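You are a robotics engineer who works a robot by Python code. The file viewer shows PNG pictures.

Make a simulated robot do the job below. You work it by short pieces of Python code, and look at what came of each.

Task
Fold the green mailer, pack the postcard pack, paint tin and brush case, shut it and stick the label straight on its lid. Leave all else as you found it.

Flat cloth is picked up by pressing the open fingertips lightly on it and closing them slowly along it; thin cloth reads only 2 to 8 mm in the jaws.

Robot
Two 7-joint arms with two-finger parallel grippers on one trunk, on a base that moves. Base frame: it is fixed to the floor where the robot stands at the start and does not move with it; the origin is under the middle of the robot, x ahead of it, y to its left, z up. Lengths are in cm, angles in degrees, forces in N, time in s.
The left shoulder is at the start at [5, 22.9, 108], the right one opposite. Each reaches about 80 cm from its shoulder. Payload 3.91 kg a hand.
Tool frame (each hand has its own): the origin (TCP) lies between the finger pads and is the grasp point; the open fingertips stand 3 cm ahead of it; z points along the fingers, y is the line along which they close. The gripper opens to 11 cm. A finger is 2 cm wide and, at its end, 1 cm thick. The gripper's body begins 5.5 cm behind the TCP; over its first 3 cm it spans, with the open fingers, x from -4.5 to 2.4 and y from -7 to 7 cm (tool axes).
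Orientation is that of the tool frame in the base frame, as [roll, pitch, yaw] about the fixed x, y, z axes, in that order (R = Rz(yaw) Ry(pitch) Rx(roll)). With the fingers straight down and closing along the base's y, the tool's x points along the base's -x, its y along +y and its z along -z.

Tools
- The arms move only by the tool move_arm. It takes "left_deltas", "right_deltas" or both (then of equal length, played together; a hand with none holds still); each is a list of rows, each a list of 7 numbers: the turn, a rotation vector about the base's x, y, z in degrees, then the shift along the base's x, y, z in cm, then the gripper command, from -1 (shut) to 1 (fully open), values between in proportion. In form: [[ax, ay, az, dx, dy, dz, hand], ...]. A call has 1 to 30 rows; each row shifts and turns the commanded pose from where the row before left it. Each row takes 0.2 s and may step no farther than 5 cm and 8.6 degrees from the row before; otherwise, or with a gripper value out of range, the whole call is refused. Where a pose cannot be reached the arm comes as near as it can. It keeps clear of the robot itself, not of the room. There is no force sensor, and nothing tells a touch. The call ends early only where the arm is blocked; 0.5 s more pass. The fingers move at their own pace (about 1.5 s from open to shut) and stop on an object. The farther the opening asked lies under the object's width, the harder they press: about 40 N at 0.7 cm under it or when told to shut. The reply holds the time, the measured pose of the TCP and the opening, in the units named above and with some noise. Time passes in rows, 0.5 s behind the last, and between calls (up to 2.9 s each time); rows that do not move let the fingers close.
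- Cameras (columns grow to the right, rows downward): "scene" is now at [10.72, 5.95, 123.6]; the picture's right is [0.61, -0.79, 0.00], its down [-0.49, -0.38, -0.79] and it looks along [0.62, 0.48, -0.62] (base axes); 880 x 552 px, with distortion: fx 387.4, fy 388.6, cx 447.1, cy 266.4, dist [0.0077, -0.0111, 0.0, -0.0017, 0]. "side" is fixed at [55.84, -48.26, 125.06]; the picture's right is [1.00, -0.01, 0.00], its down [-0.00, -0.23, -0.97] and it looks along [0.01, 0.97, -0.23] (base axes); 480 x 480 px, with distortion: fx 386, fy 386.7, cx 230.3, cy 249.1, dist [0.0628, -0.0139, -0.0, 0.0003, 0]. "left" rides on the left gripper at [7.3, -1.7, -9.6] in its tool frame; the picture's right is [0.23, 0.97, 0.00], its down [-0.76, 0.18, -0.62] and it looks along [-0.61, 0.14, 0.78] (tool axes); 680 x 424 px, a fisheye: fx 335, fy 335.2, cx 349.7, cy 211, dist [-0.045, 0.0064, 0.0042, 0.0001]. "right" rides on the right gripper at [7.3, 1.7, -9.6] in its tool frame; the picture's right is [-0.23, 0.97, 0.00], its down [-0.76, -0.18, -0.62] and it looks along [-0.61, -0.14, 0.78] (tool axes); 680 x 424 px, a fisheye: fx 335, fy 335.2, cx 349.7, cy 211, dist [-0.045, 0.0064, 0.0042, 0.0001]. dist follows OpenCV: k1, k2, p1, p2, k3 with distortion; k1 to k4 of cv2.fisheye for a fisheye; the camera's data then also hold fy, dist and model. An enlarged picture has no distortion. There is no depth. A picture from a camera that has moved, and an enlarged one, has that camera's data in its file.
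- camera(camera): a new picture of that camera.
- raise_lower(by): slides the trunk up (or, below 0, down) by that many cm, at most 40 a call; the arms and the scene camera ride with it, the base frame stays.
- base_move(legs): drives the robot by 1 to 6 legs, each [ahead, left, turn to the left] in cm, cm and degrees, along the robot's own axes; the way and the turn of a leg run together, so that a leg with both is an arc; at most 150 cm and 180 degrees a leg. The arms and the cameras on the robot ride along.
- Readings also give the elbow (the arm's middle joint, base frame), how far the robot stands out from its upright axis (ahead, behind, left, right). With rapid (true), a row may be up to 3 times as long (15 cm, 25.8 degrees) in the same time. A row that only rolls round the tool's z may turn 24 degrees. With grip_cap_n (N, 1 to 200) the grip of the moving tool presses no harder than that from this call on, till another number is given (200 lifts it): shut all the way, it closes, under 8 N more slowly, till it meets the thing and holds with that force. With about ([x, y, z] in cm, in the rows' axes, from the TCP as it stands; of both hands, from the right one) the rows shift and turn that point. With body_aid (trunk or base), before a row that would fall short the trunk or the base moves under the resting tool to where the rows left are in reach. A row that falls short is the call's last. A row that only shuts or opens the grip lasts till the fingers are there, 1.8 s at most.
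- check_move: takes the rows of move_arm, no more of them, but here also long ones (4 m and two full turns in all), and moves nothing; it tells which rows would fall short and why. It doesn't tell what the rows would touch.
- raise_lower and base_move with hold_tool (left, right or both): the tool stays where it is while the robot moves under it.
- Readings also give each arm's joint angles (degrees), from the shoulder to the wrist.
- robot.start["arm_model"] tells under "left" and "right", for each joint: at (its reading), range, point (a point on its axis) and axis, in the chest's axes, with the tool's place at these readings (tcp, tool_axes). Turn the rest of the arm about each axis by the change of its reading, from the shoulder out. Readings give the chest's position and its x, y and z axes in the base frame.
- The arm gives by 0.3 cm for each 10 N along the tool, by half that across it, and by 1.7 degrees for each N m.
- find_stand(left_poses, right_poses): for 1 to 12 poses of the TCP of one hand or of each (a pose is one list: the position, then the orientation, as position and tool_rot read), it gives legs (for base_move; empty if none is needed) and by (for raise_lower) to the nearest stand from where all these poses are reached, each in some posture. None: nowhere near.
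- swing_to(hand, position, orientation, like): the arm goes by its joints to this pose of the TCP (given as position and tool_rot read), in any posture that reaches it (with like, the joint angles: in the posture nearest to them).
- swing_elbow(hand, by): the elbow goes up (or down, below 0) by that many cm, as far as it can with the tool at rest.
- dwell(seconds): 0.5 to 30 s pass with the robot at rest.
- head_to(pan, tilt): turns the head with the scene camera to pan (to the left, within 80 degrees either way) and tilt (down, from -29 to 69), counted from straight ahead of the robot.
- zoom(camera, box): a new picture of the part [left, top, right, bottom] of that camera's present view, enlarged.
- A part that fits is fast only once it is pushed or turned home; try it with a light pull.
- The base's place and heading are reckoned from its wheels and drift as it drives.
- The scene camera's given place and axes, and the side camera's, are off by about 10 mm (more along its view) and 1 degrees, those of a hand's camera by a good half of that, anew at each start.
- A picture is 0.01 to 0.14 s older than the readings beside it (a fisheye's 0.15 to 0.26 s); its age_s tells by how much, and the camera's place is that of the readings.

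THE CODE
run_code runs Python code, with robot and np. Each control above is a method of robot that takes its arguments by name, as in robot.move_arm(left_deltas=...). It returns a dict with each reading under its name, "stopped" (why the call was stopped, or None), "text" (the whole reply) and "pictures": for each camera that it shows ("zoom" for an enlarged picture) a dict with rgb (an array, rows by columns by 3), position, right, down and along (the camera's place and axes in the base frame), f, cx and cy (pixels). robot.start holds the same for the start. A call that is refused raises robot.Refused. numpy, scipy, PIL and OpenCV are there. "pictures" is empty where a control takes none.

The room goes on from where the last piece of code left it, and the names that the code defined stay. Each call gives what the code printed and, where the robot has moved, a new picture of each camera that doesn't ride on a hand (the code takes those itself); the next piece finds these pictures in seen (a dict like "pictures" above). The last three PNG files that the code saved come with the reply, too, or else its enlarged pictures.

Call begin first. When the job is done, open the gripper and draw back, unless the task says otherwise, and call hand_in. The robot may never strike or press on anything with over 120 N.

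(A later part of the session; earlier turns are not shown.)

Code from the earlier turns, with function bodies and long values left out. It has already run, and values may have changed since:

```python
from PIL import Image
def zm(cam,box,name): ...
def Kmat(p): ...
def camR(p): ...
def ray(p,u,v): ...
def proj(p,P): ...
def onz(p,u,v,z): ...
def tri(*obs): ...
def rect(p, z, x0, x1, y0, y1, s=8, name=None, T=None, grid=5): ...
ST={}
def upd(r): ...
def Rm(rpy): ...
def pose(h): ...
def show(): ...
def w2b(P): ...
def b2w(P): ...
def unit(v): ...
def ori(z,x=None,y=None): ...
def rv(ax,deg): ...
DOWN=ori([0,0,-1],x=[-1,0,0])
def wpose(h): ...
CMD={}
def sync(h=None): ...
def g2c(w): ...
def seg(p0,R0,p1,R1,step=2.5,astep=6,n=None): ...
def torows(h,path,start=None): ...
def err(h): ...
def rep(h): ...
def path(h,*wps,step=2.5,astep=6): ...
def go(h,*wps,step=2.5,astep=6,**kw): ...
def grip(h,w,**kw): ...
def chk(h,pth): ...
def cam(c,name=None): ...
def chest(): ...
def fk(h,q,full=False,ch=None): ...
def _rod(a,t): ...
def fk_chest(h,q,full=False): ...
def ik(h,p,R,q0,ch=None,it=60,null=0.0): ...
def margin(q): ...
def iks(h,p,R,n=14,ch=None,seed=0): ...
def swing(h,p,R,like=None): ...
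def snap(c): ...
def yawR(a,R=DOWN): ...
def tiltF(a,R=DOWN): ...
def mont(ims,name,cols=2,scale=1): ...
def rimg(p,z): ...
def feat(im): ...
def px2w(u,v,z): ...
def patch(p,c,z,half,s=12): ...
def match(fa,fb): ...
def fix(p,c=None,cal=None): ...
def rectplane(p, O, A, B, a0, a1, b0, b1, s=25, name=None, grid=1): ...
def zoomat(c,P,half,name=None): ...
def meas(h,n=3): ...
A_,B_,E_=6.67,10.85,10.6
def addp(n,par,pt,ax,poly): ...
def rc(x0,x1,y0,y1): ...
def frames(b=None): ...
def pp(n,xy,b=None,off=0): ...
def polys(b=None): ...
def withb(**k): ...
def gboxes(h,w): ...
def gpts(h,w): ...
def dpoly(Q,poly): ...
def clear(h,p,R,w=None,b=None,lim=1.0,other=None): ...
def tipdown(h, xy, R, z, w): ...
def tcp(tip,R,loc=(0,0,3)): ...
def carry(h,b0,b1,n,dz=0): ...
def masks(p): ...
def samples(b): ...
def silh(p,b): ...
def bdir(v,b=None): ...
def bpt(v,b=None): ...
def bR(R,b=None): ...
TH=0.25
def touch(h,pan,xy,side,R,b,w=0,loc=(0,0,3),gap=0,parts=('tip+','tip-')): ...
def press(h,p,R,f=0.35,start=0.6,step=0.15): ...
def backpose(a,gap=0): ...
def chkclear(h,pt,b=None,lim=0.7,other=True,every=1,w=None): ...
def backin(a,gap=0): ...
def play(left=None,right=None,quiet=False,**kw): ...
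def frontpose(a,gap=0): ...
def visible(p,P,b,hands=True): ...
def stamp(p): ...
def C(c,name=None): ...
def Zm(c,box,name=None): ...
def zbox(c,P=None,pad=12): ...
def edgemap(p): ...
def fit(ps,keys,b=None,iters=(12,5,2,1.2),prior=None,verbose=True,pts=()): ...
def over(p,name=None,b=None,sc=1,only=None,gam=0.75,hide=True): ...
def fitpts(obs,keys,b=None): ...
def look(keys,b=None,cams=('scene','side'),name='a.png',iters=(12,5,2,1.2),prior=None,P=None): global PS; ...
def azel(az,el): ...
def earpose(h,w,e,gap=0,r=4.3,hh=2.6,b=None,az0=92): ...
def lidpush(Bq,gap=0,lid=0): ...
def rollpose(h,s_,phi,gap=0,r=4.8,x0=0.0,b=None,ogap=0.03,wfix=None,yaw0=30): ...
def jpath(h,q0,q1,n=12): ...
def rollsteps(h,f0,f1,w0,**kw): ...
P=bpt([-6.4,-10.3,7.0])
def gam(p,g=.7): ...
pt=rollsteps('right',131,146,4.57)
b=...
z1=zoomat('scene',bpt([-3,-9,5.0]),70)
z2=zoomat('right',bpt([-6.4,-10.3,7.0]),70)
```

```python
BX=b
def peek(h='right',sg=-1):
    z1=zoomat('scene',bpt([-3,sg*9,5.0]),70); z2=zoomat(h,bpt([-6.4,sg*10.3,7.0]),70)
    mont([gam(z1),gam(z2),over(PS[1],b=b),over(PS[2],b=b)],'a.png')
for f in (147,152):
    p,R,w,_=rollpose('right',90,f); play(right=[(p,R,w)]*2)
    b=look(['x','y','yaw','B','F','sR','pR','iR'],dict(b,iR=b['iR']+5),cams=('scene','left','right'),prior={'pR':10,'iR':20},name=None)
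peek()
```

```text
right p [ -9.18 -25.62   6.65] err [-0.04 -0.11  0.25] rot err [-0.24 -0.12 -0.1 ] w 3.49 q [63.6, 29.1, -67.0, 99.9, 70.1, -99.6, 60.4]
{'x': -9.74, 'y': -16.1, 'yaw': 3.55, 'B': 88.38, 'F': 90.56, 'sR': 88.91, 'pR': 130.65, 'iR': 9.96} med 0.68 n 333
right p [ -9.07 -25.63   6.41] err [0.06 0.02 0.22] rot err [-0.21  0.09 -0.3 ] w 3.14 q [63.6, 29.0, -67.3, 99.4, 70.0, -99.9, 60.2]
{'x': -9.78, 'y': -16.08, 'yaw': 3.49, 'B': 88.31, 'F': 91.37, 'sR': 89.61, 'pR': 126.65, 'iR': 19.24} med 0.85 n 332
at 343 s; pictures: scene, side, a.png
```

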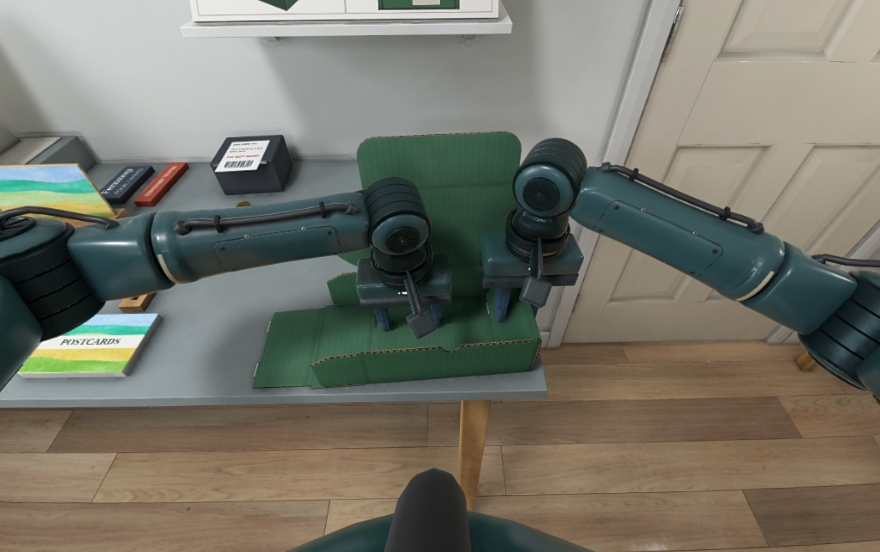

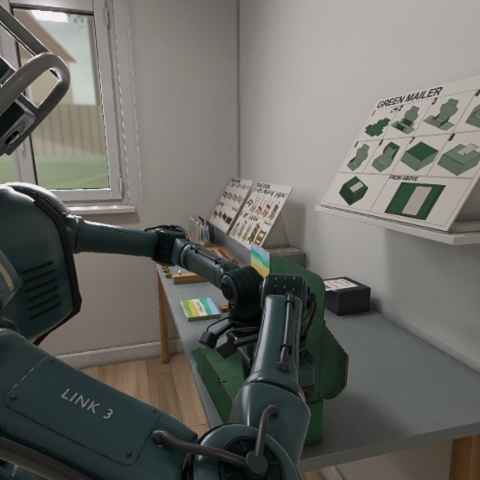

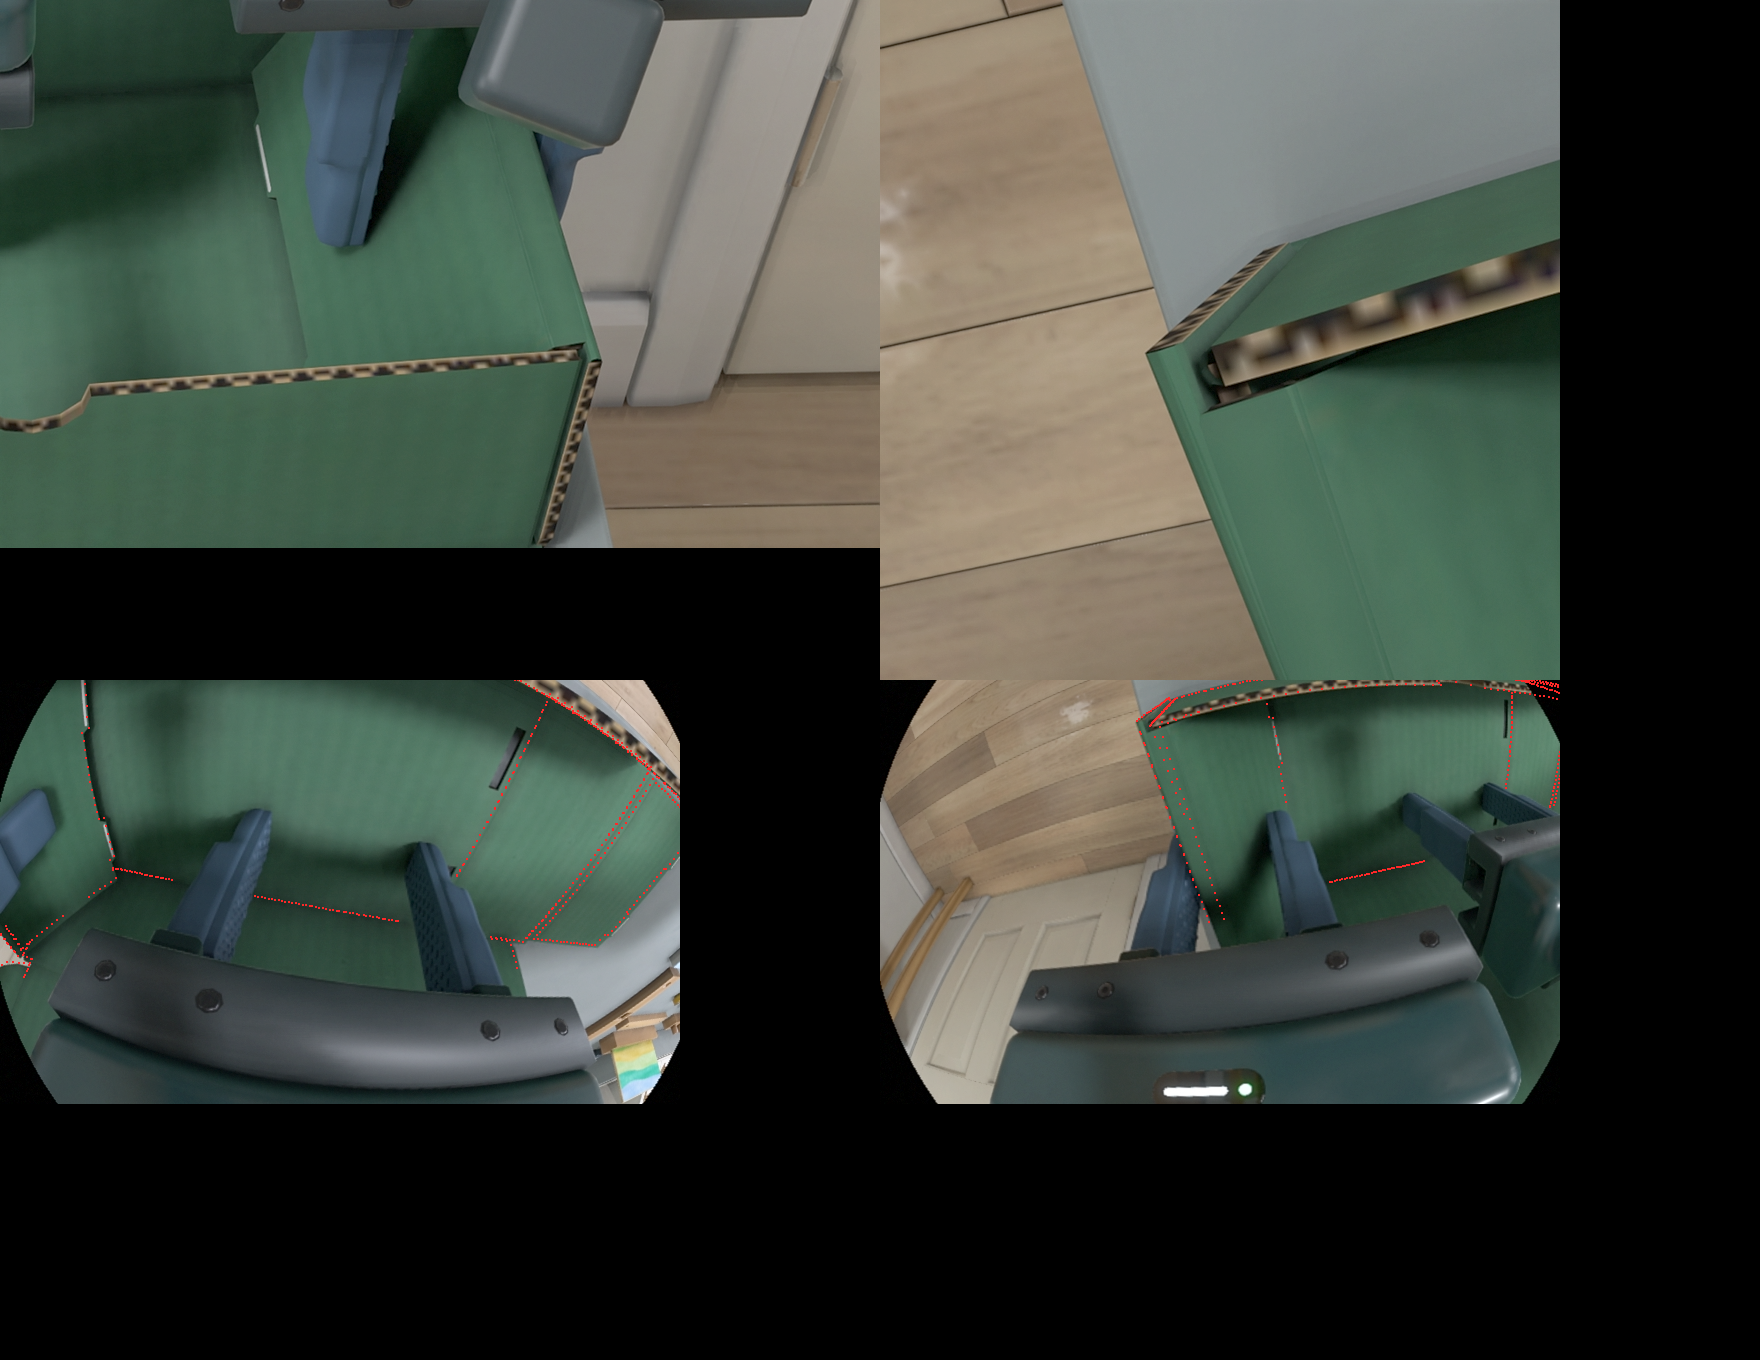

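```python
BX=b
def squeeze(h,f,z):
    p,R,w,_=rollpose(h,90,f); p=np.r_[p[:2],z]; play(**{h:[(p,R,w)]*2})
for f,z in((157,6.05),(162,5.95),(167,6.05)):
    squeeze('right',f,z)
    b=look(['x','y','yaw','B','F','sR','pR','iR'],dict(b,iR=b['iR']+6),cams=('scene','left','right'),prior={'pR':10,'iR':20},name=None)
peek()
```

```text
right p [ -9.17 -25.91   6.43] err [ 0.02 -0.12  0.38] rot err [ 0.11 -0.19 -0.29] w 2.74 q [63.5, 29.2, -67.4, 99.8, 69.6, -99.9, 60.4]
{'x': -9.74, 'y': -16.09, 'yaw': 3.52, 'B': 88.34, 'F': 90.83, 'sR': 89.2, 'pR': 145.28, 'iR': 5.12} med 0.7 n 327
right p [ -9.17 -26.07   6.17] err [ 0.   -0.11  0.22] rot err [-0.21  0.09 -0.29] w 2.41 q [63.6, 29.2, -67.8, 99.6, 69.4, -100.2, 60.4]
{'x': -9.75, 'y': -16.08, 'yaw': 3.51, 'B': 88.36, 'F': 91.2, 'sR': 88.88, 'pR': 150.31, 'iR': 6.17} med 0.81 n 324
right p [ -9.18 -26.11   6.17] err [-0.02  0.02  0.12] rot err [ 0.1   0.01 -0.19] w 2.25 q [63.6, 29.2, -67.9, 99.8, 69.2, -100.3, 60.4]
{'x': -9.74, 'y': -16.1, 'yaw': 3.52, 'B': 88.37, 'F': 90.75, 'sR': 89.7, 'pR': 148.18, 'iR': 9.47} med 0.69 n 325
at 345 s; pictures: scene, side, a.png
```

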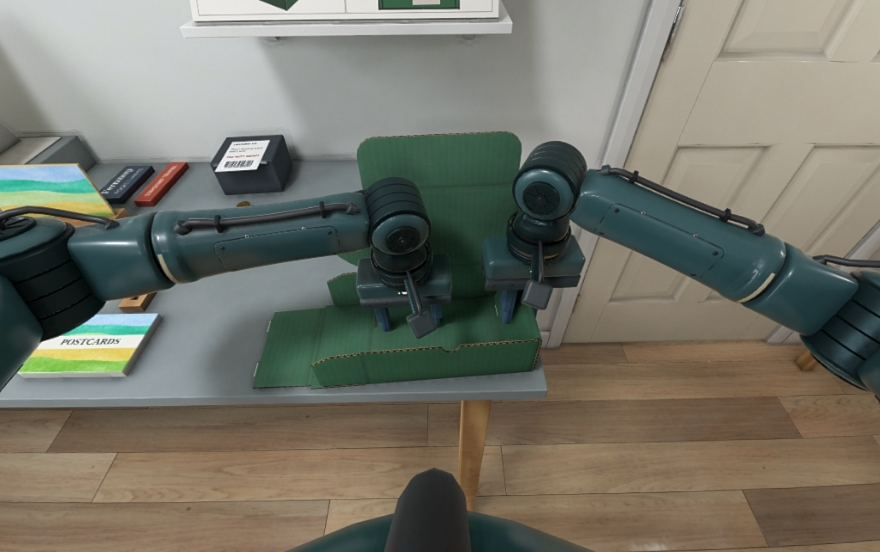

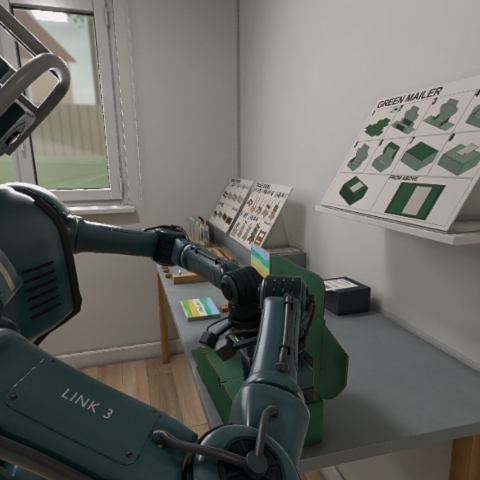

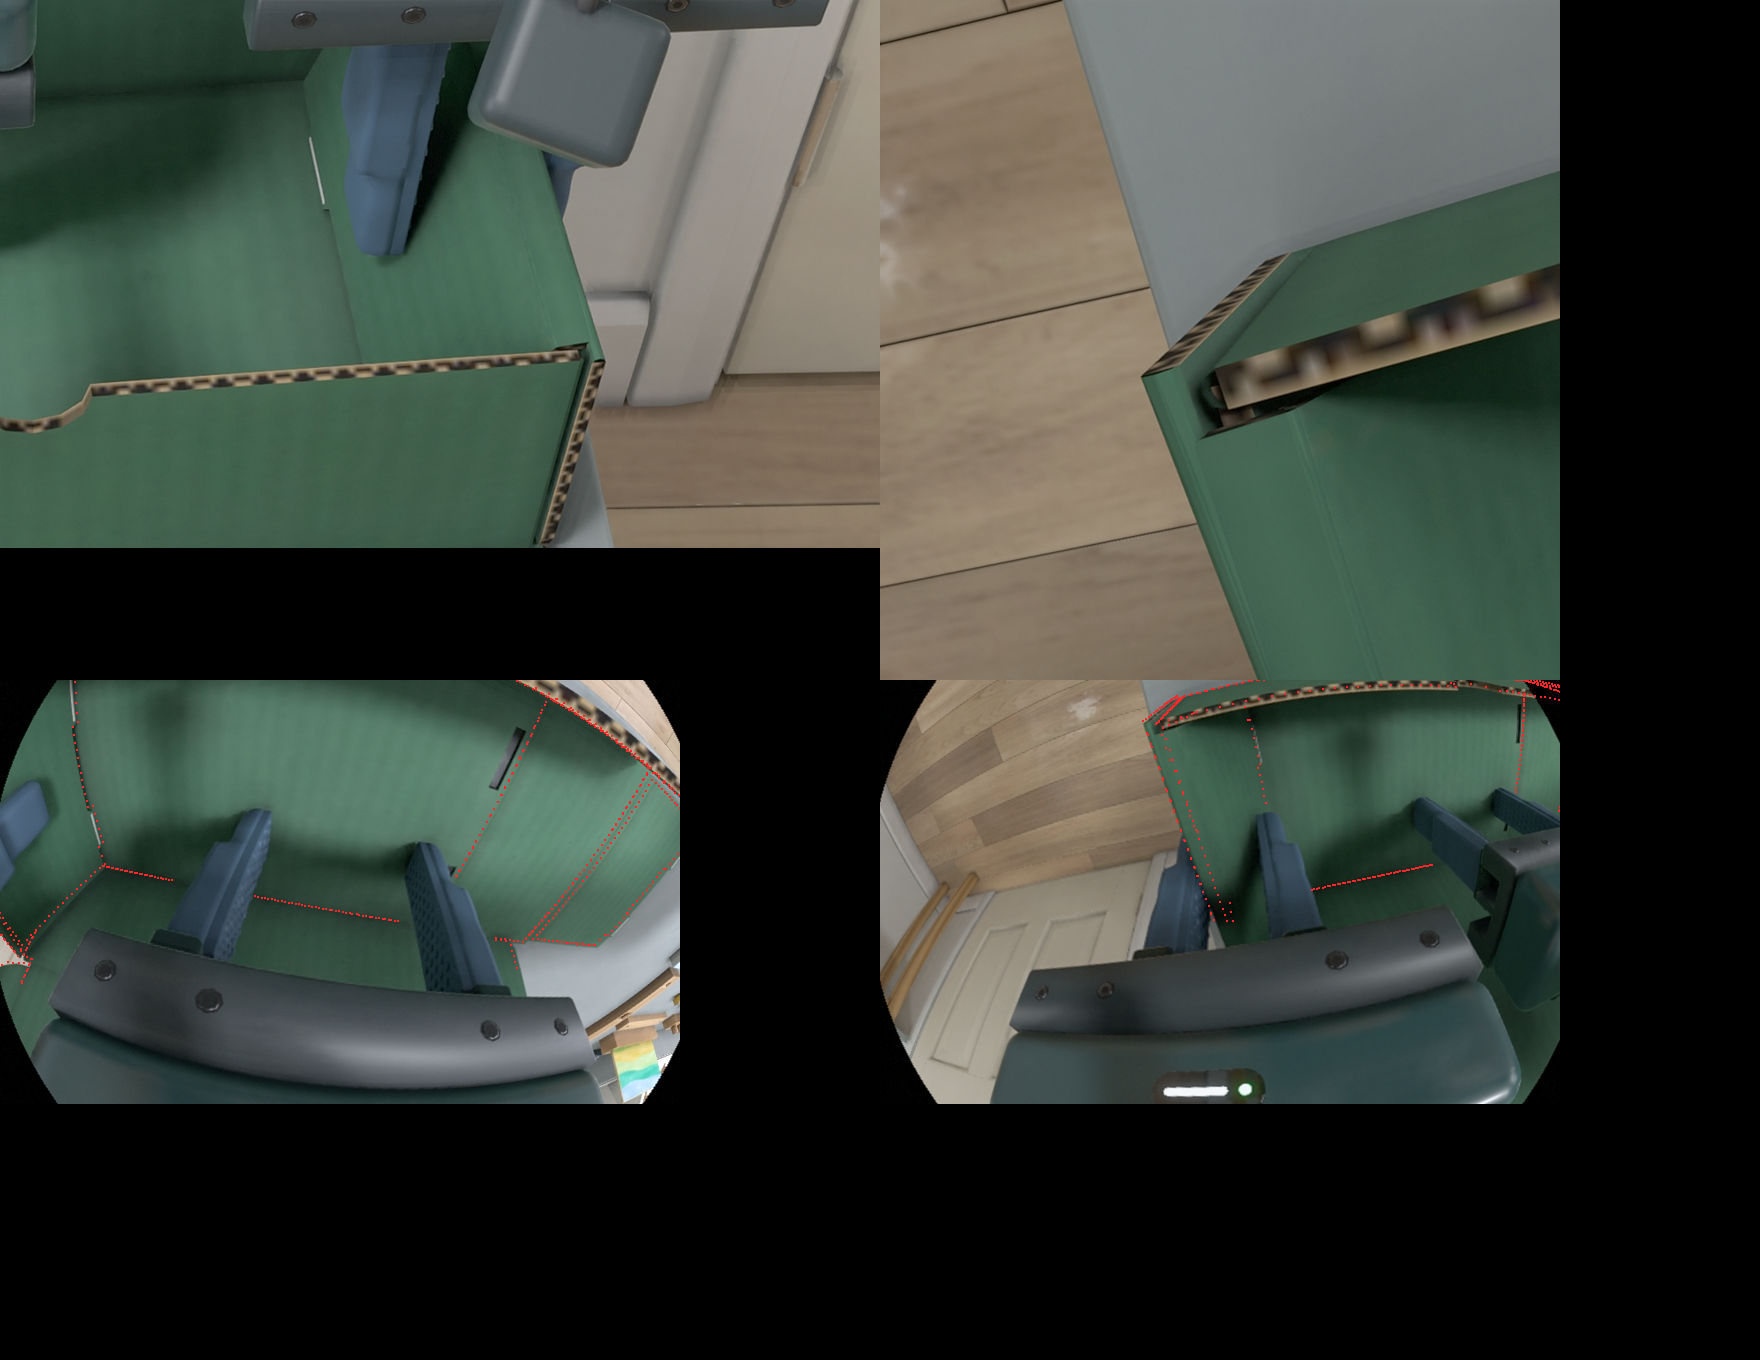

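```python
def straddle(h,w,ztip,tilt=0,x0=0,ogap=0.03):
    sg=-1 if h=='right' else 1
    R=bR(rv([1,0,0],-sg*tilt+1e-9)*DOWN)
    fs=1 if (R.apply([0,1,0])@bdir([0,-sg,0]))>0 else -1
    qo=bpt([x0,sg*(B_+TH/2+ogap),0]); p=qo-R.apply([0,-fs*w/2,3]); p[2]+=ztip-(p+R.apply([0,fs*w/2,3]))[2]
    return p,R,w
print(straddle('right',2.25,3.1,2),CMD['right'][0],np.degrees((straddle('right',2.25,3.1,2)[1]*CMD['right'][1].inv()).as_rotvec()))
play(right=[straddle('right',2.8,3.1,2)]*2+[straddle('right',3.4,3.1,1)]*2)
play(right=[straddle('right',3.4,z,0) for z in (2.7,2.3,1.9,1.6,1.35,1.35)])
b=look(['x','y','yaw','B','F','sR','pR','iR'],dict(b,pR=125,iR=25),cams=('scene','left','right'),prior={'pR':10,'iR':20},name=None)
peek()
```

```text
(array([ -9.17, -26.05,   6.06]), Rotation.from_matrix(array([[-1.  , -0.06, -0.  ],
                            [-0.06,  1.  ,  0.03],
                            [-0.  ,  0.03, -1.  ]])), 2.25) [ -9.16 -26.13   6.05] [ 0.7   0.04 -0.  ]
right p [ -9.44 -25.5    6.1 ] err [-0.23 -0.07  0.03] rot err [-0.31  0.08 -0.19] w 3.44 q [63.8, 28.0, -68.3, 99.4, 68.9, -101.0, 61.3]
right p [ -9.24 -25.49   4.74] err [-0.03 -0.12  0.39] rot err [-0.19 -0.11 -0.09] w 3.47 q [62.9, 27.5, -69.6, 98.4, 67.0, -100.0, 60.9]
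{'x': -9.74, 'y': -16.12, 'yaw': 3.57, 'B': 88.34, 'F': 91.76, 'sR': 90.15, 'pR': 121.14, 'iR': 32.08} med 0.77 n 319
at 347 s; pictures: scene, side, a.png
```

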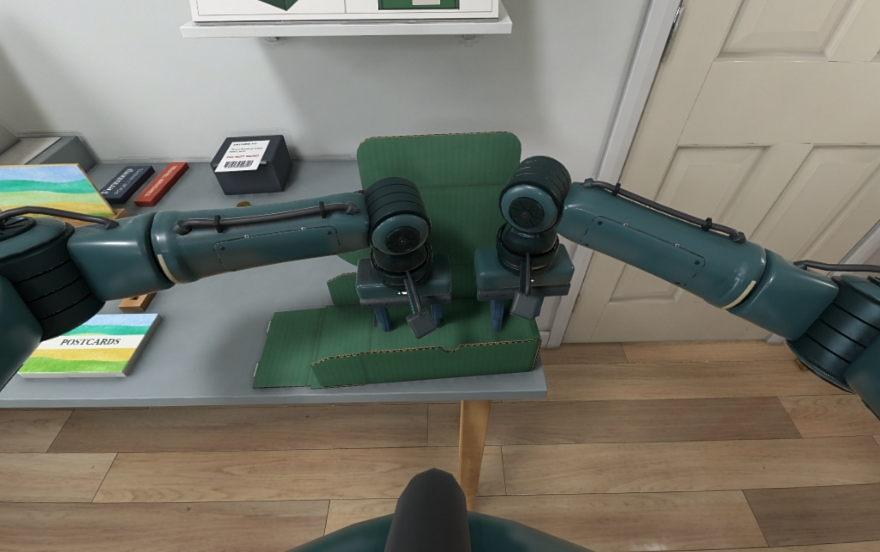

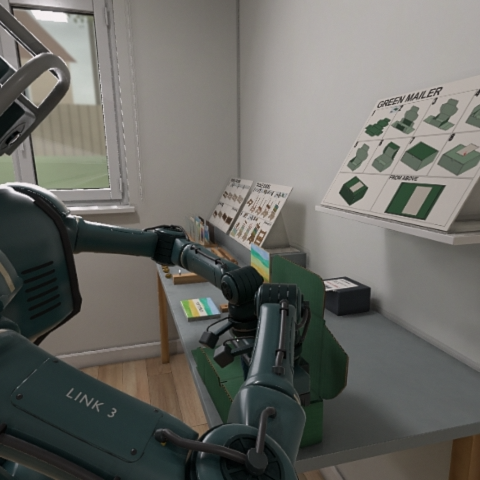

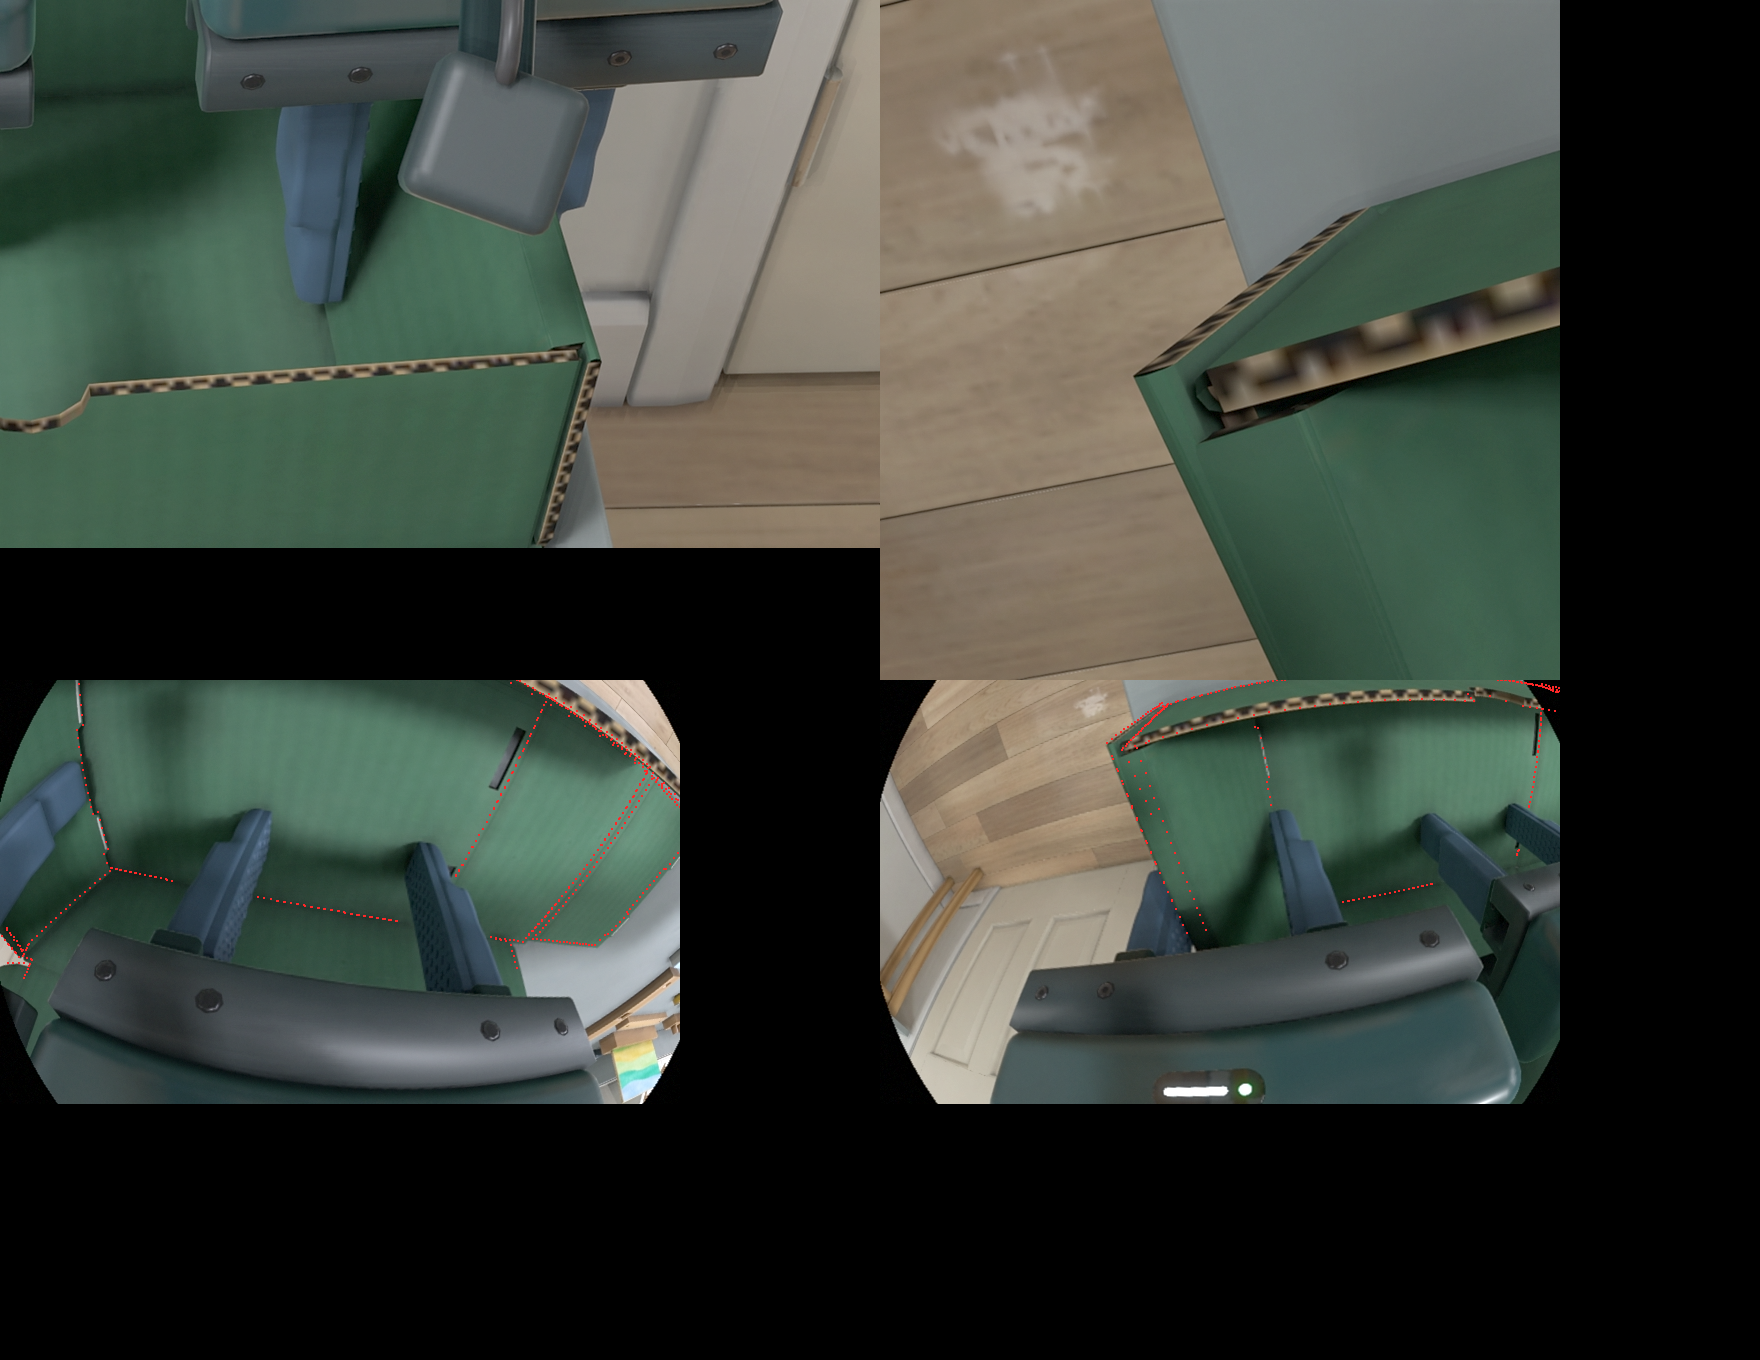

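```python
for w,z in((3.0,1.55),(2.6,1.65),(2.2,1.8),(1.8,1.9)):
    play(right=[straddle('right',w,z,0)]*3,grip_cap_n=32)
    if ST['right_grip_width']>w+0.45: break
b=look(['x','y','yaw','B','F','sR','pR','iR'],dict(b,pR=110,iR=58),cams=('scene','left','right'),prior={'pR':10,'iR':20},name=None)
peek(); rep('left')
```

```text
right p [ -9.38 -25.52   4.64] err [-0.18  0.04  0.09] rot err [-0.19 -0.21 -0.09] w 2.96 q [62.8, 27.9, -69.6, 98.8, 66.9, -99.9, 60.8]
right p [ -9.22 -25.75   4.7 ] err [-0.03  0.02  0.05] rot err [0.19 0.11 0.01] w 2.7 q [62.7, 28.2, -69.3, 98.6, 67.4, -99.8, 60.2]
right p [ -9.39 -26.     4.96] err [-0.21 -0.03  0.16] rot err [0.69 0.14 0.1 ] w 2.43 q [62.6, 28.7, -68.9, 99.0, 67.7, -99.6, 60.1]
right p [ -9.21 -26.09   4.89] err [-0.04  0.08 -0.01] rot err [0.29 0.12 0.21] w 2.01 q [62.8, 28.8, -69.0, 98.9, 67.7, -99.9, 59.9]
{'x': -9.72, 'y': -16.07, 'yaw': 3.58, 'B': 88.46, 'F': 90.85, 'sR': 89.18, 'pR': 104.96, 'iR': 62.31} med 0.71 n 318
left p [ -8.34 -11.11   3.41] err [ 0.07 -0.11  0.66] rot err [ 0.02 -0.3  -0.23] w 6.0 q [75.4, 22.5, -88.8, 96.4, 69.1, -85.7, 78.3]
at 351 s; pictures: scene, side, a.png
```

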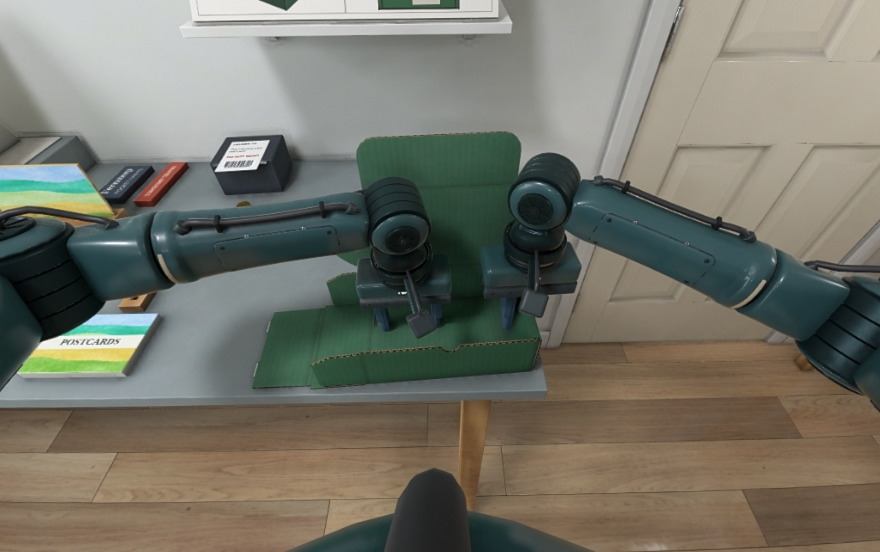

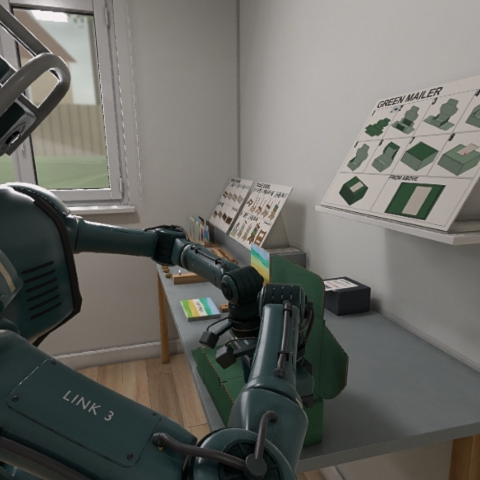

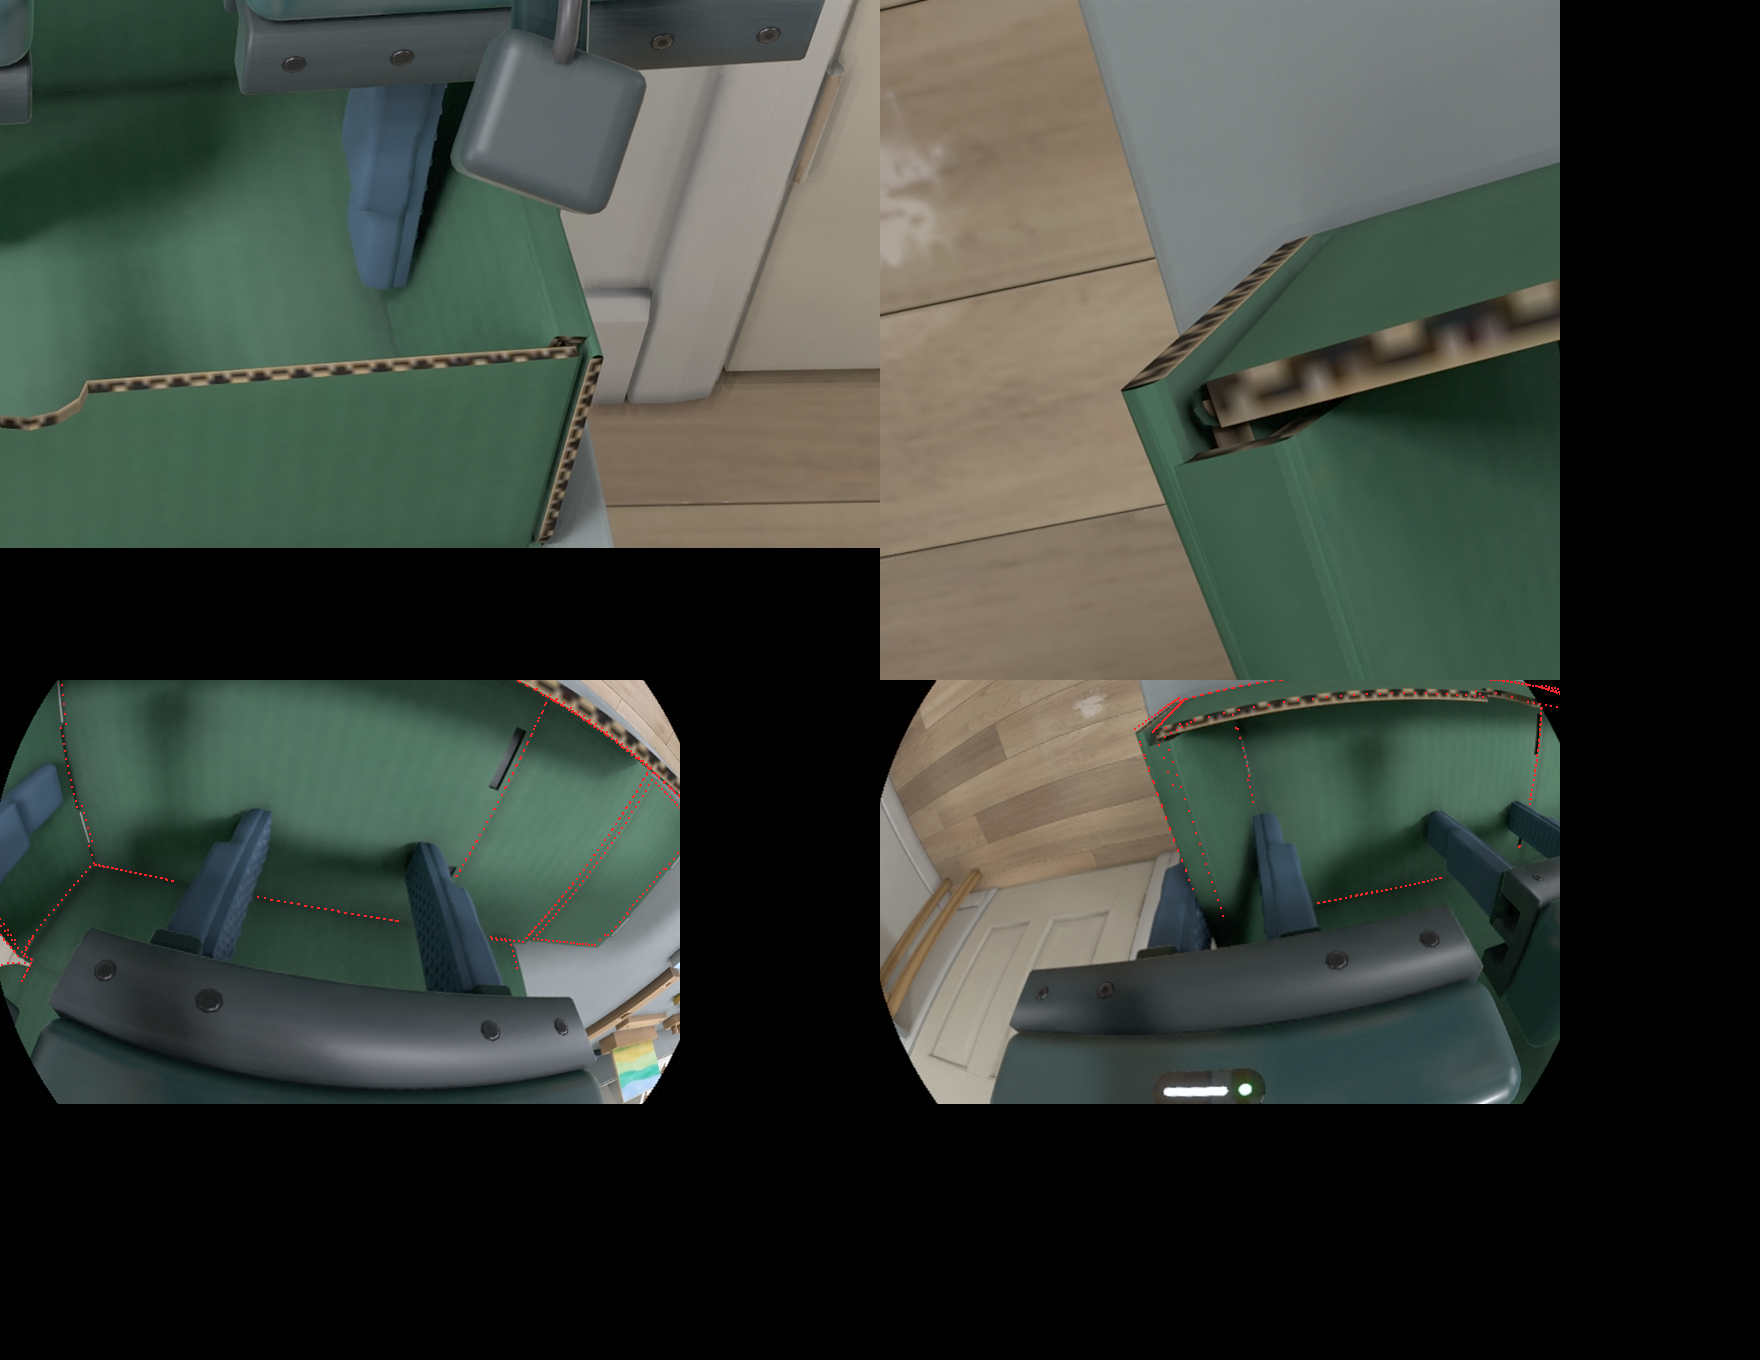

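```python
for w,z in((1.45,1.95),(1.1,1.95),(0.7,1.9)):
    p,R,_=straddle('right',max(w,1.0),z,0,ogap=0.08); play(right=[(p,R,w)]*3)
b=look(['x','y','yaw','B','F','sR','pR','iR'],dict(b,pR=92,iR=87),cams=('scene','left','right'),prior={'pR':10,'iR':20},name=None)
z1=zoomat('scene',bpt([-1,-9,4.0]),70); z2=zoomat('left',bpt([0,-10.2,0.3]),110)
mont([gam(z1),gam(z2),over(PS[1],b=b),over(PS[2],b=b)],'a.png')
```

```text
right p [ -9.2  -26.39   5.07] err [-0.05  0.    0.12] rot err [0.09 0.11 0.01] w 1.61 q [62.9, 29.0, -68.9, 99.1, 67.7, -100.2, 60.1]
right p [ -9.26 -26.52   5.13] err [-0.12  0.05  0.18] rot err [ 0.31 -0.08  0.01] w 1.26 q [62.7, 29.5, -68.7, 99.5, 67.8, -99.9, 59.8]
right p [ -9.27 -26.5    5.09] err [-0.13  0.11  0.19] rot err [-0.29 -0.12  0.01] w 0.89 q [62.9, 29.3, -68.9, 99.3, 67.6, -100.3, 59.8]
{'x': -9.73, 'y': -16.03, 'yaw': 3.43, 'B': 88.46, 'F': 90.97, 'sR': 89.08, 'pR': 87.48, 'iR': 91.71} med 0.7 n 318
at 354 s; pictures: scene, side, a.png
```

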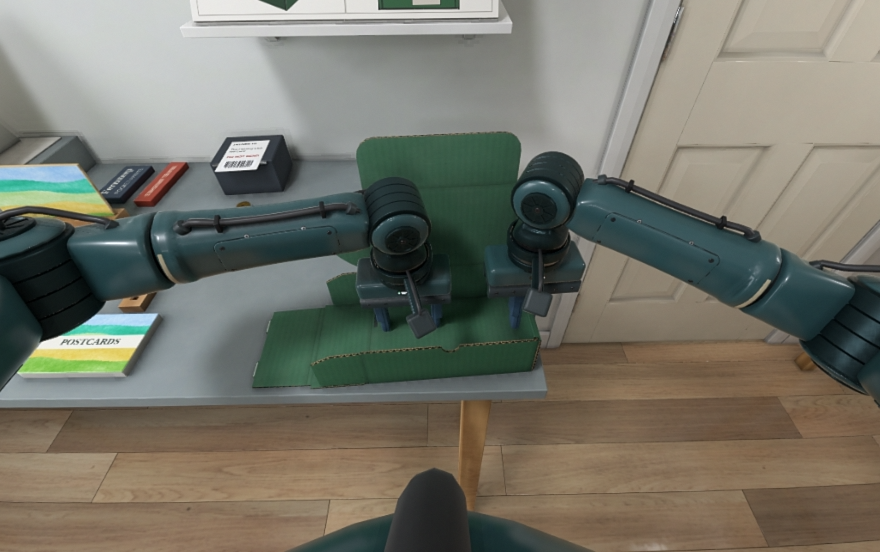

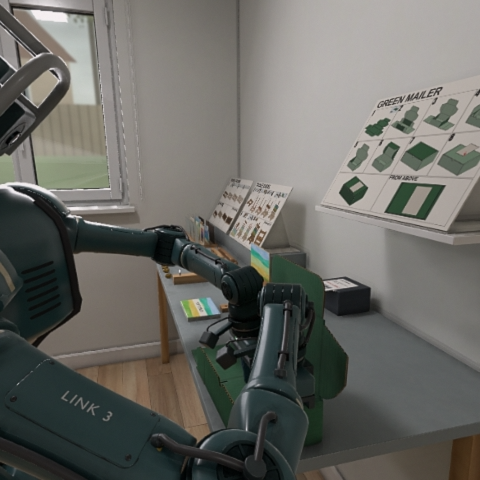

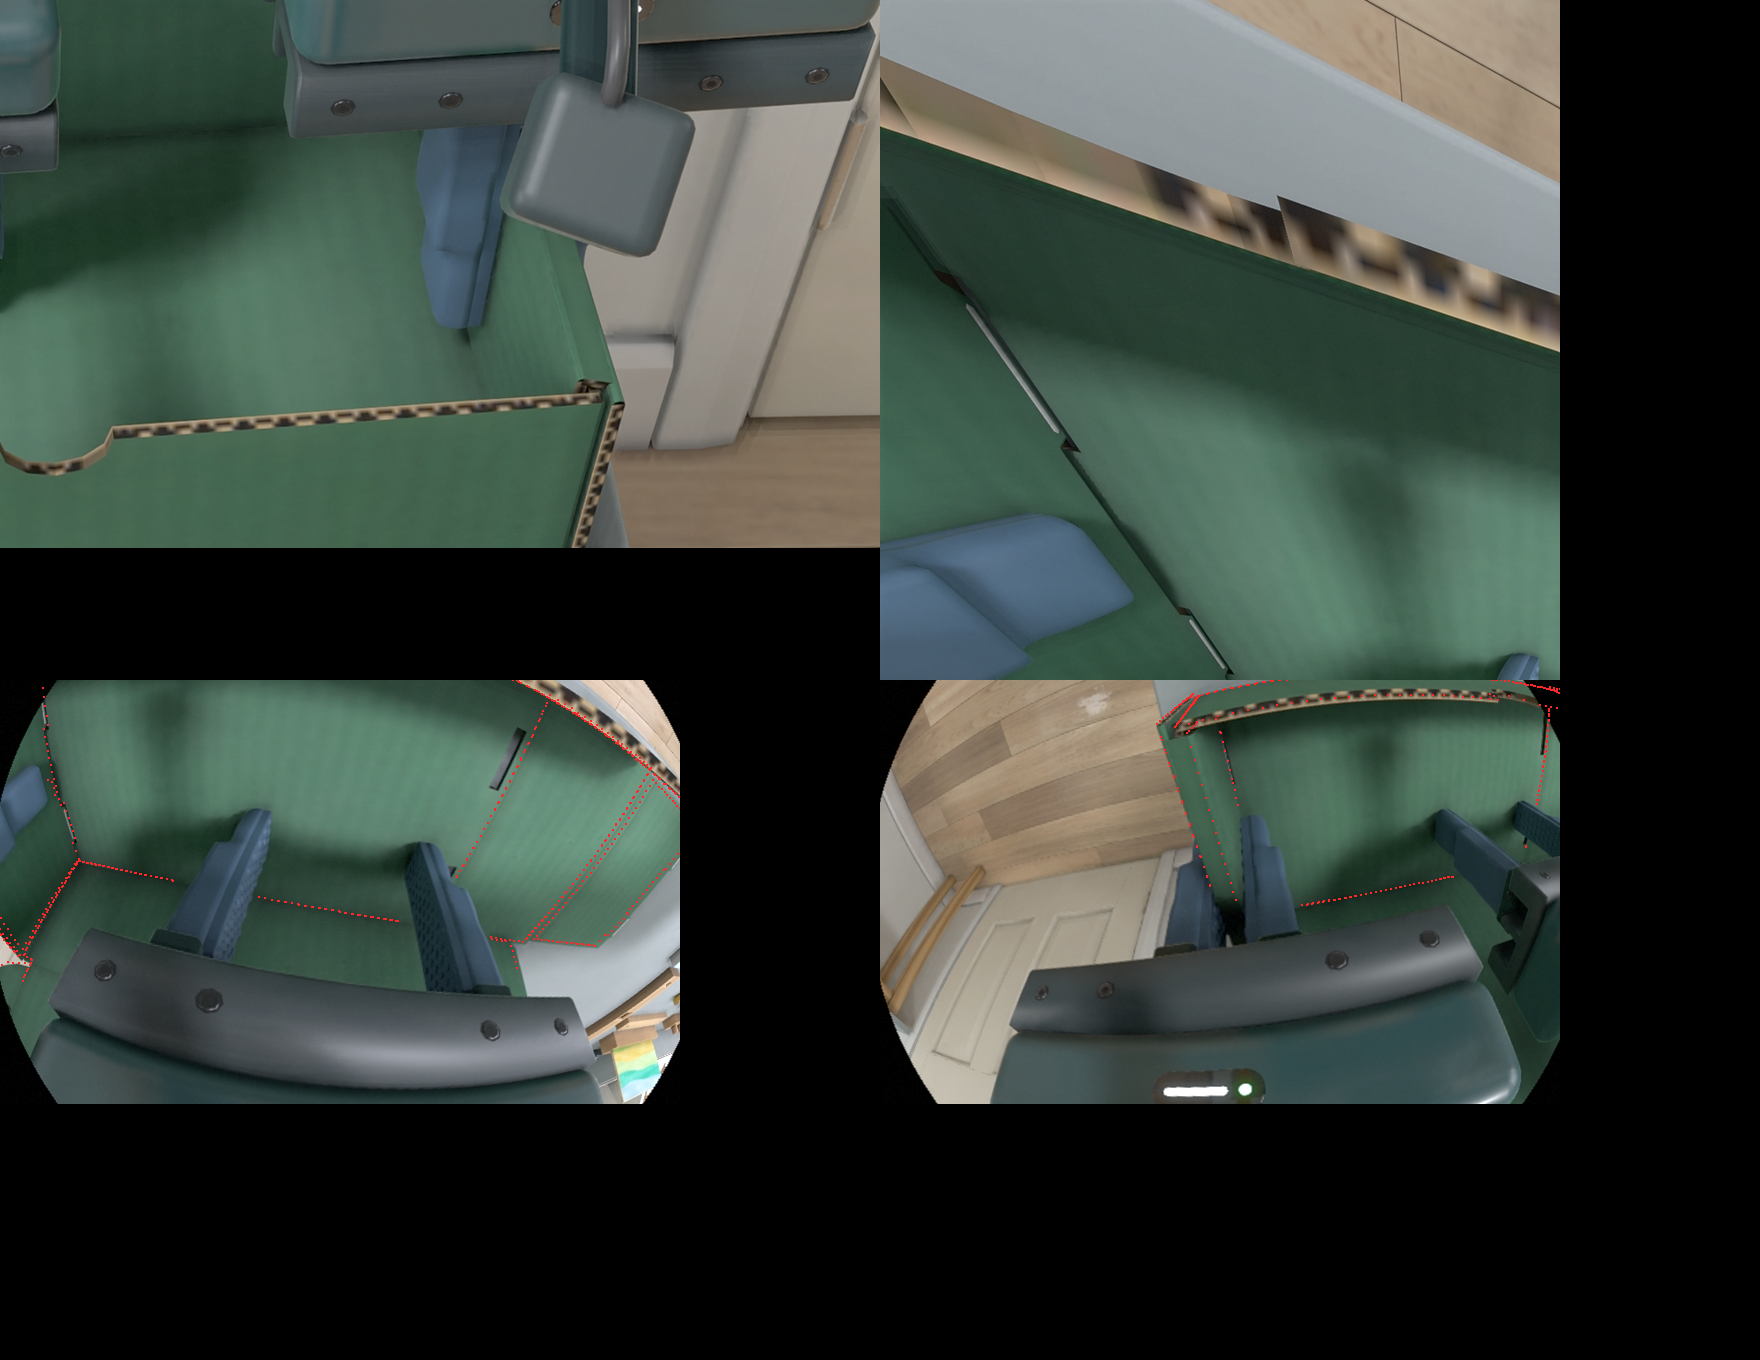

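```python
BX=b
def tabs(c='left',sg=-1):
    return [zoomat(c,bpt([x,sg*10.2,0.3]),45) for x in(-3.5,3.5)]
T0=tabs()
p,R,_=straddle('right',0.9,1.9,0,ogap=0.05)
play(right=[(p,R,0.35)]*3)
play(right=[(p+[0,0,-0.15],R),(p+[0,0,-0.3],R),(p+[0,0,-0.45],R)])
T1=tabs()
mont([gam(z,.6) for z in T0+T1],'a.png')
```

```text
right p [ -9.27 -26.5    5.09] err [-0.17  0.08  0.19] rot err [-0.19 -0.11  0.07] w 0.9 q [62.9, 29.3, -68.9, 99.3, 67.6, -100.3, 59.8]
right p [ -9.27 -26.5    5.08] err [-0.17  0.08  0.63] rot err [-0.19 -0.11  0.07] w 0.9 q [62.9, 29.3, -68.9, 99.1, 67.5, -100.3, 59.6]
at 355 s; pictures: scene, side, a.png
```

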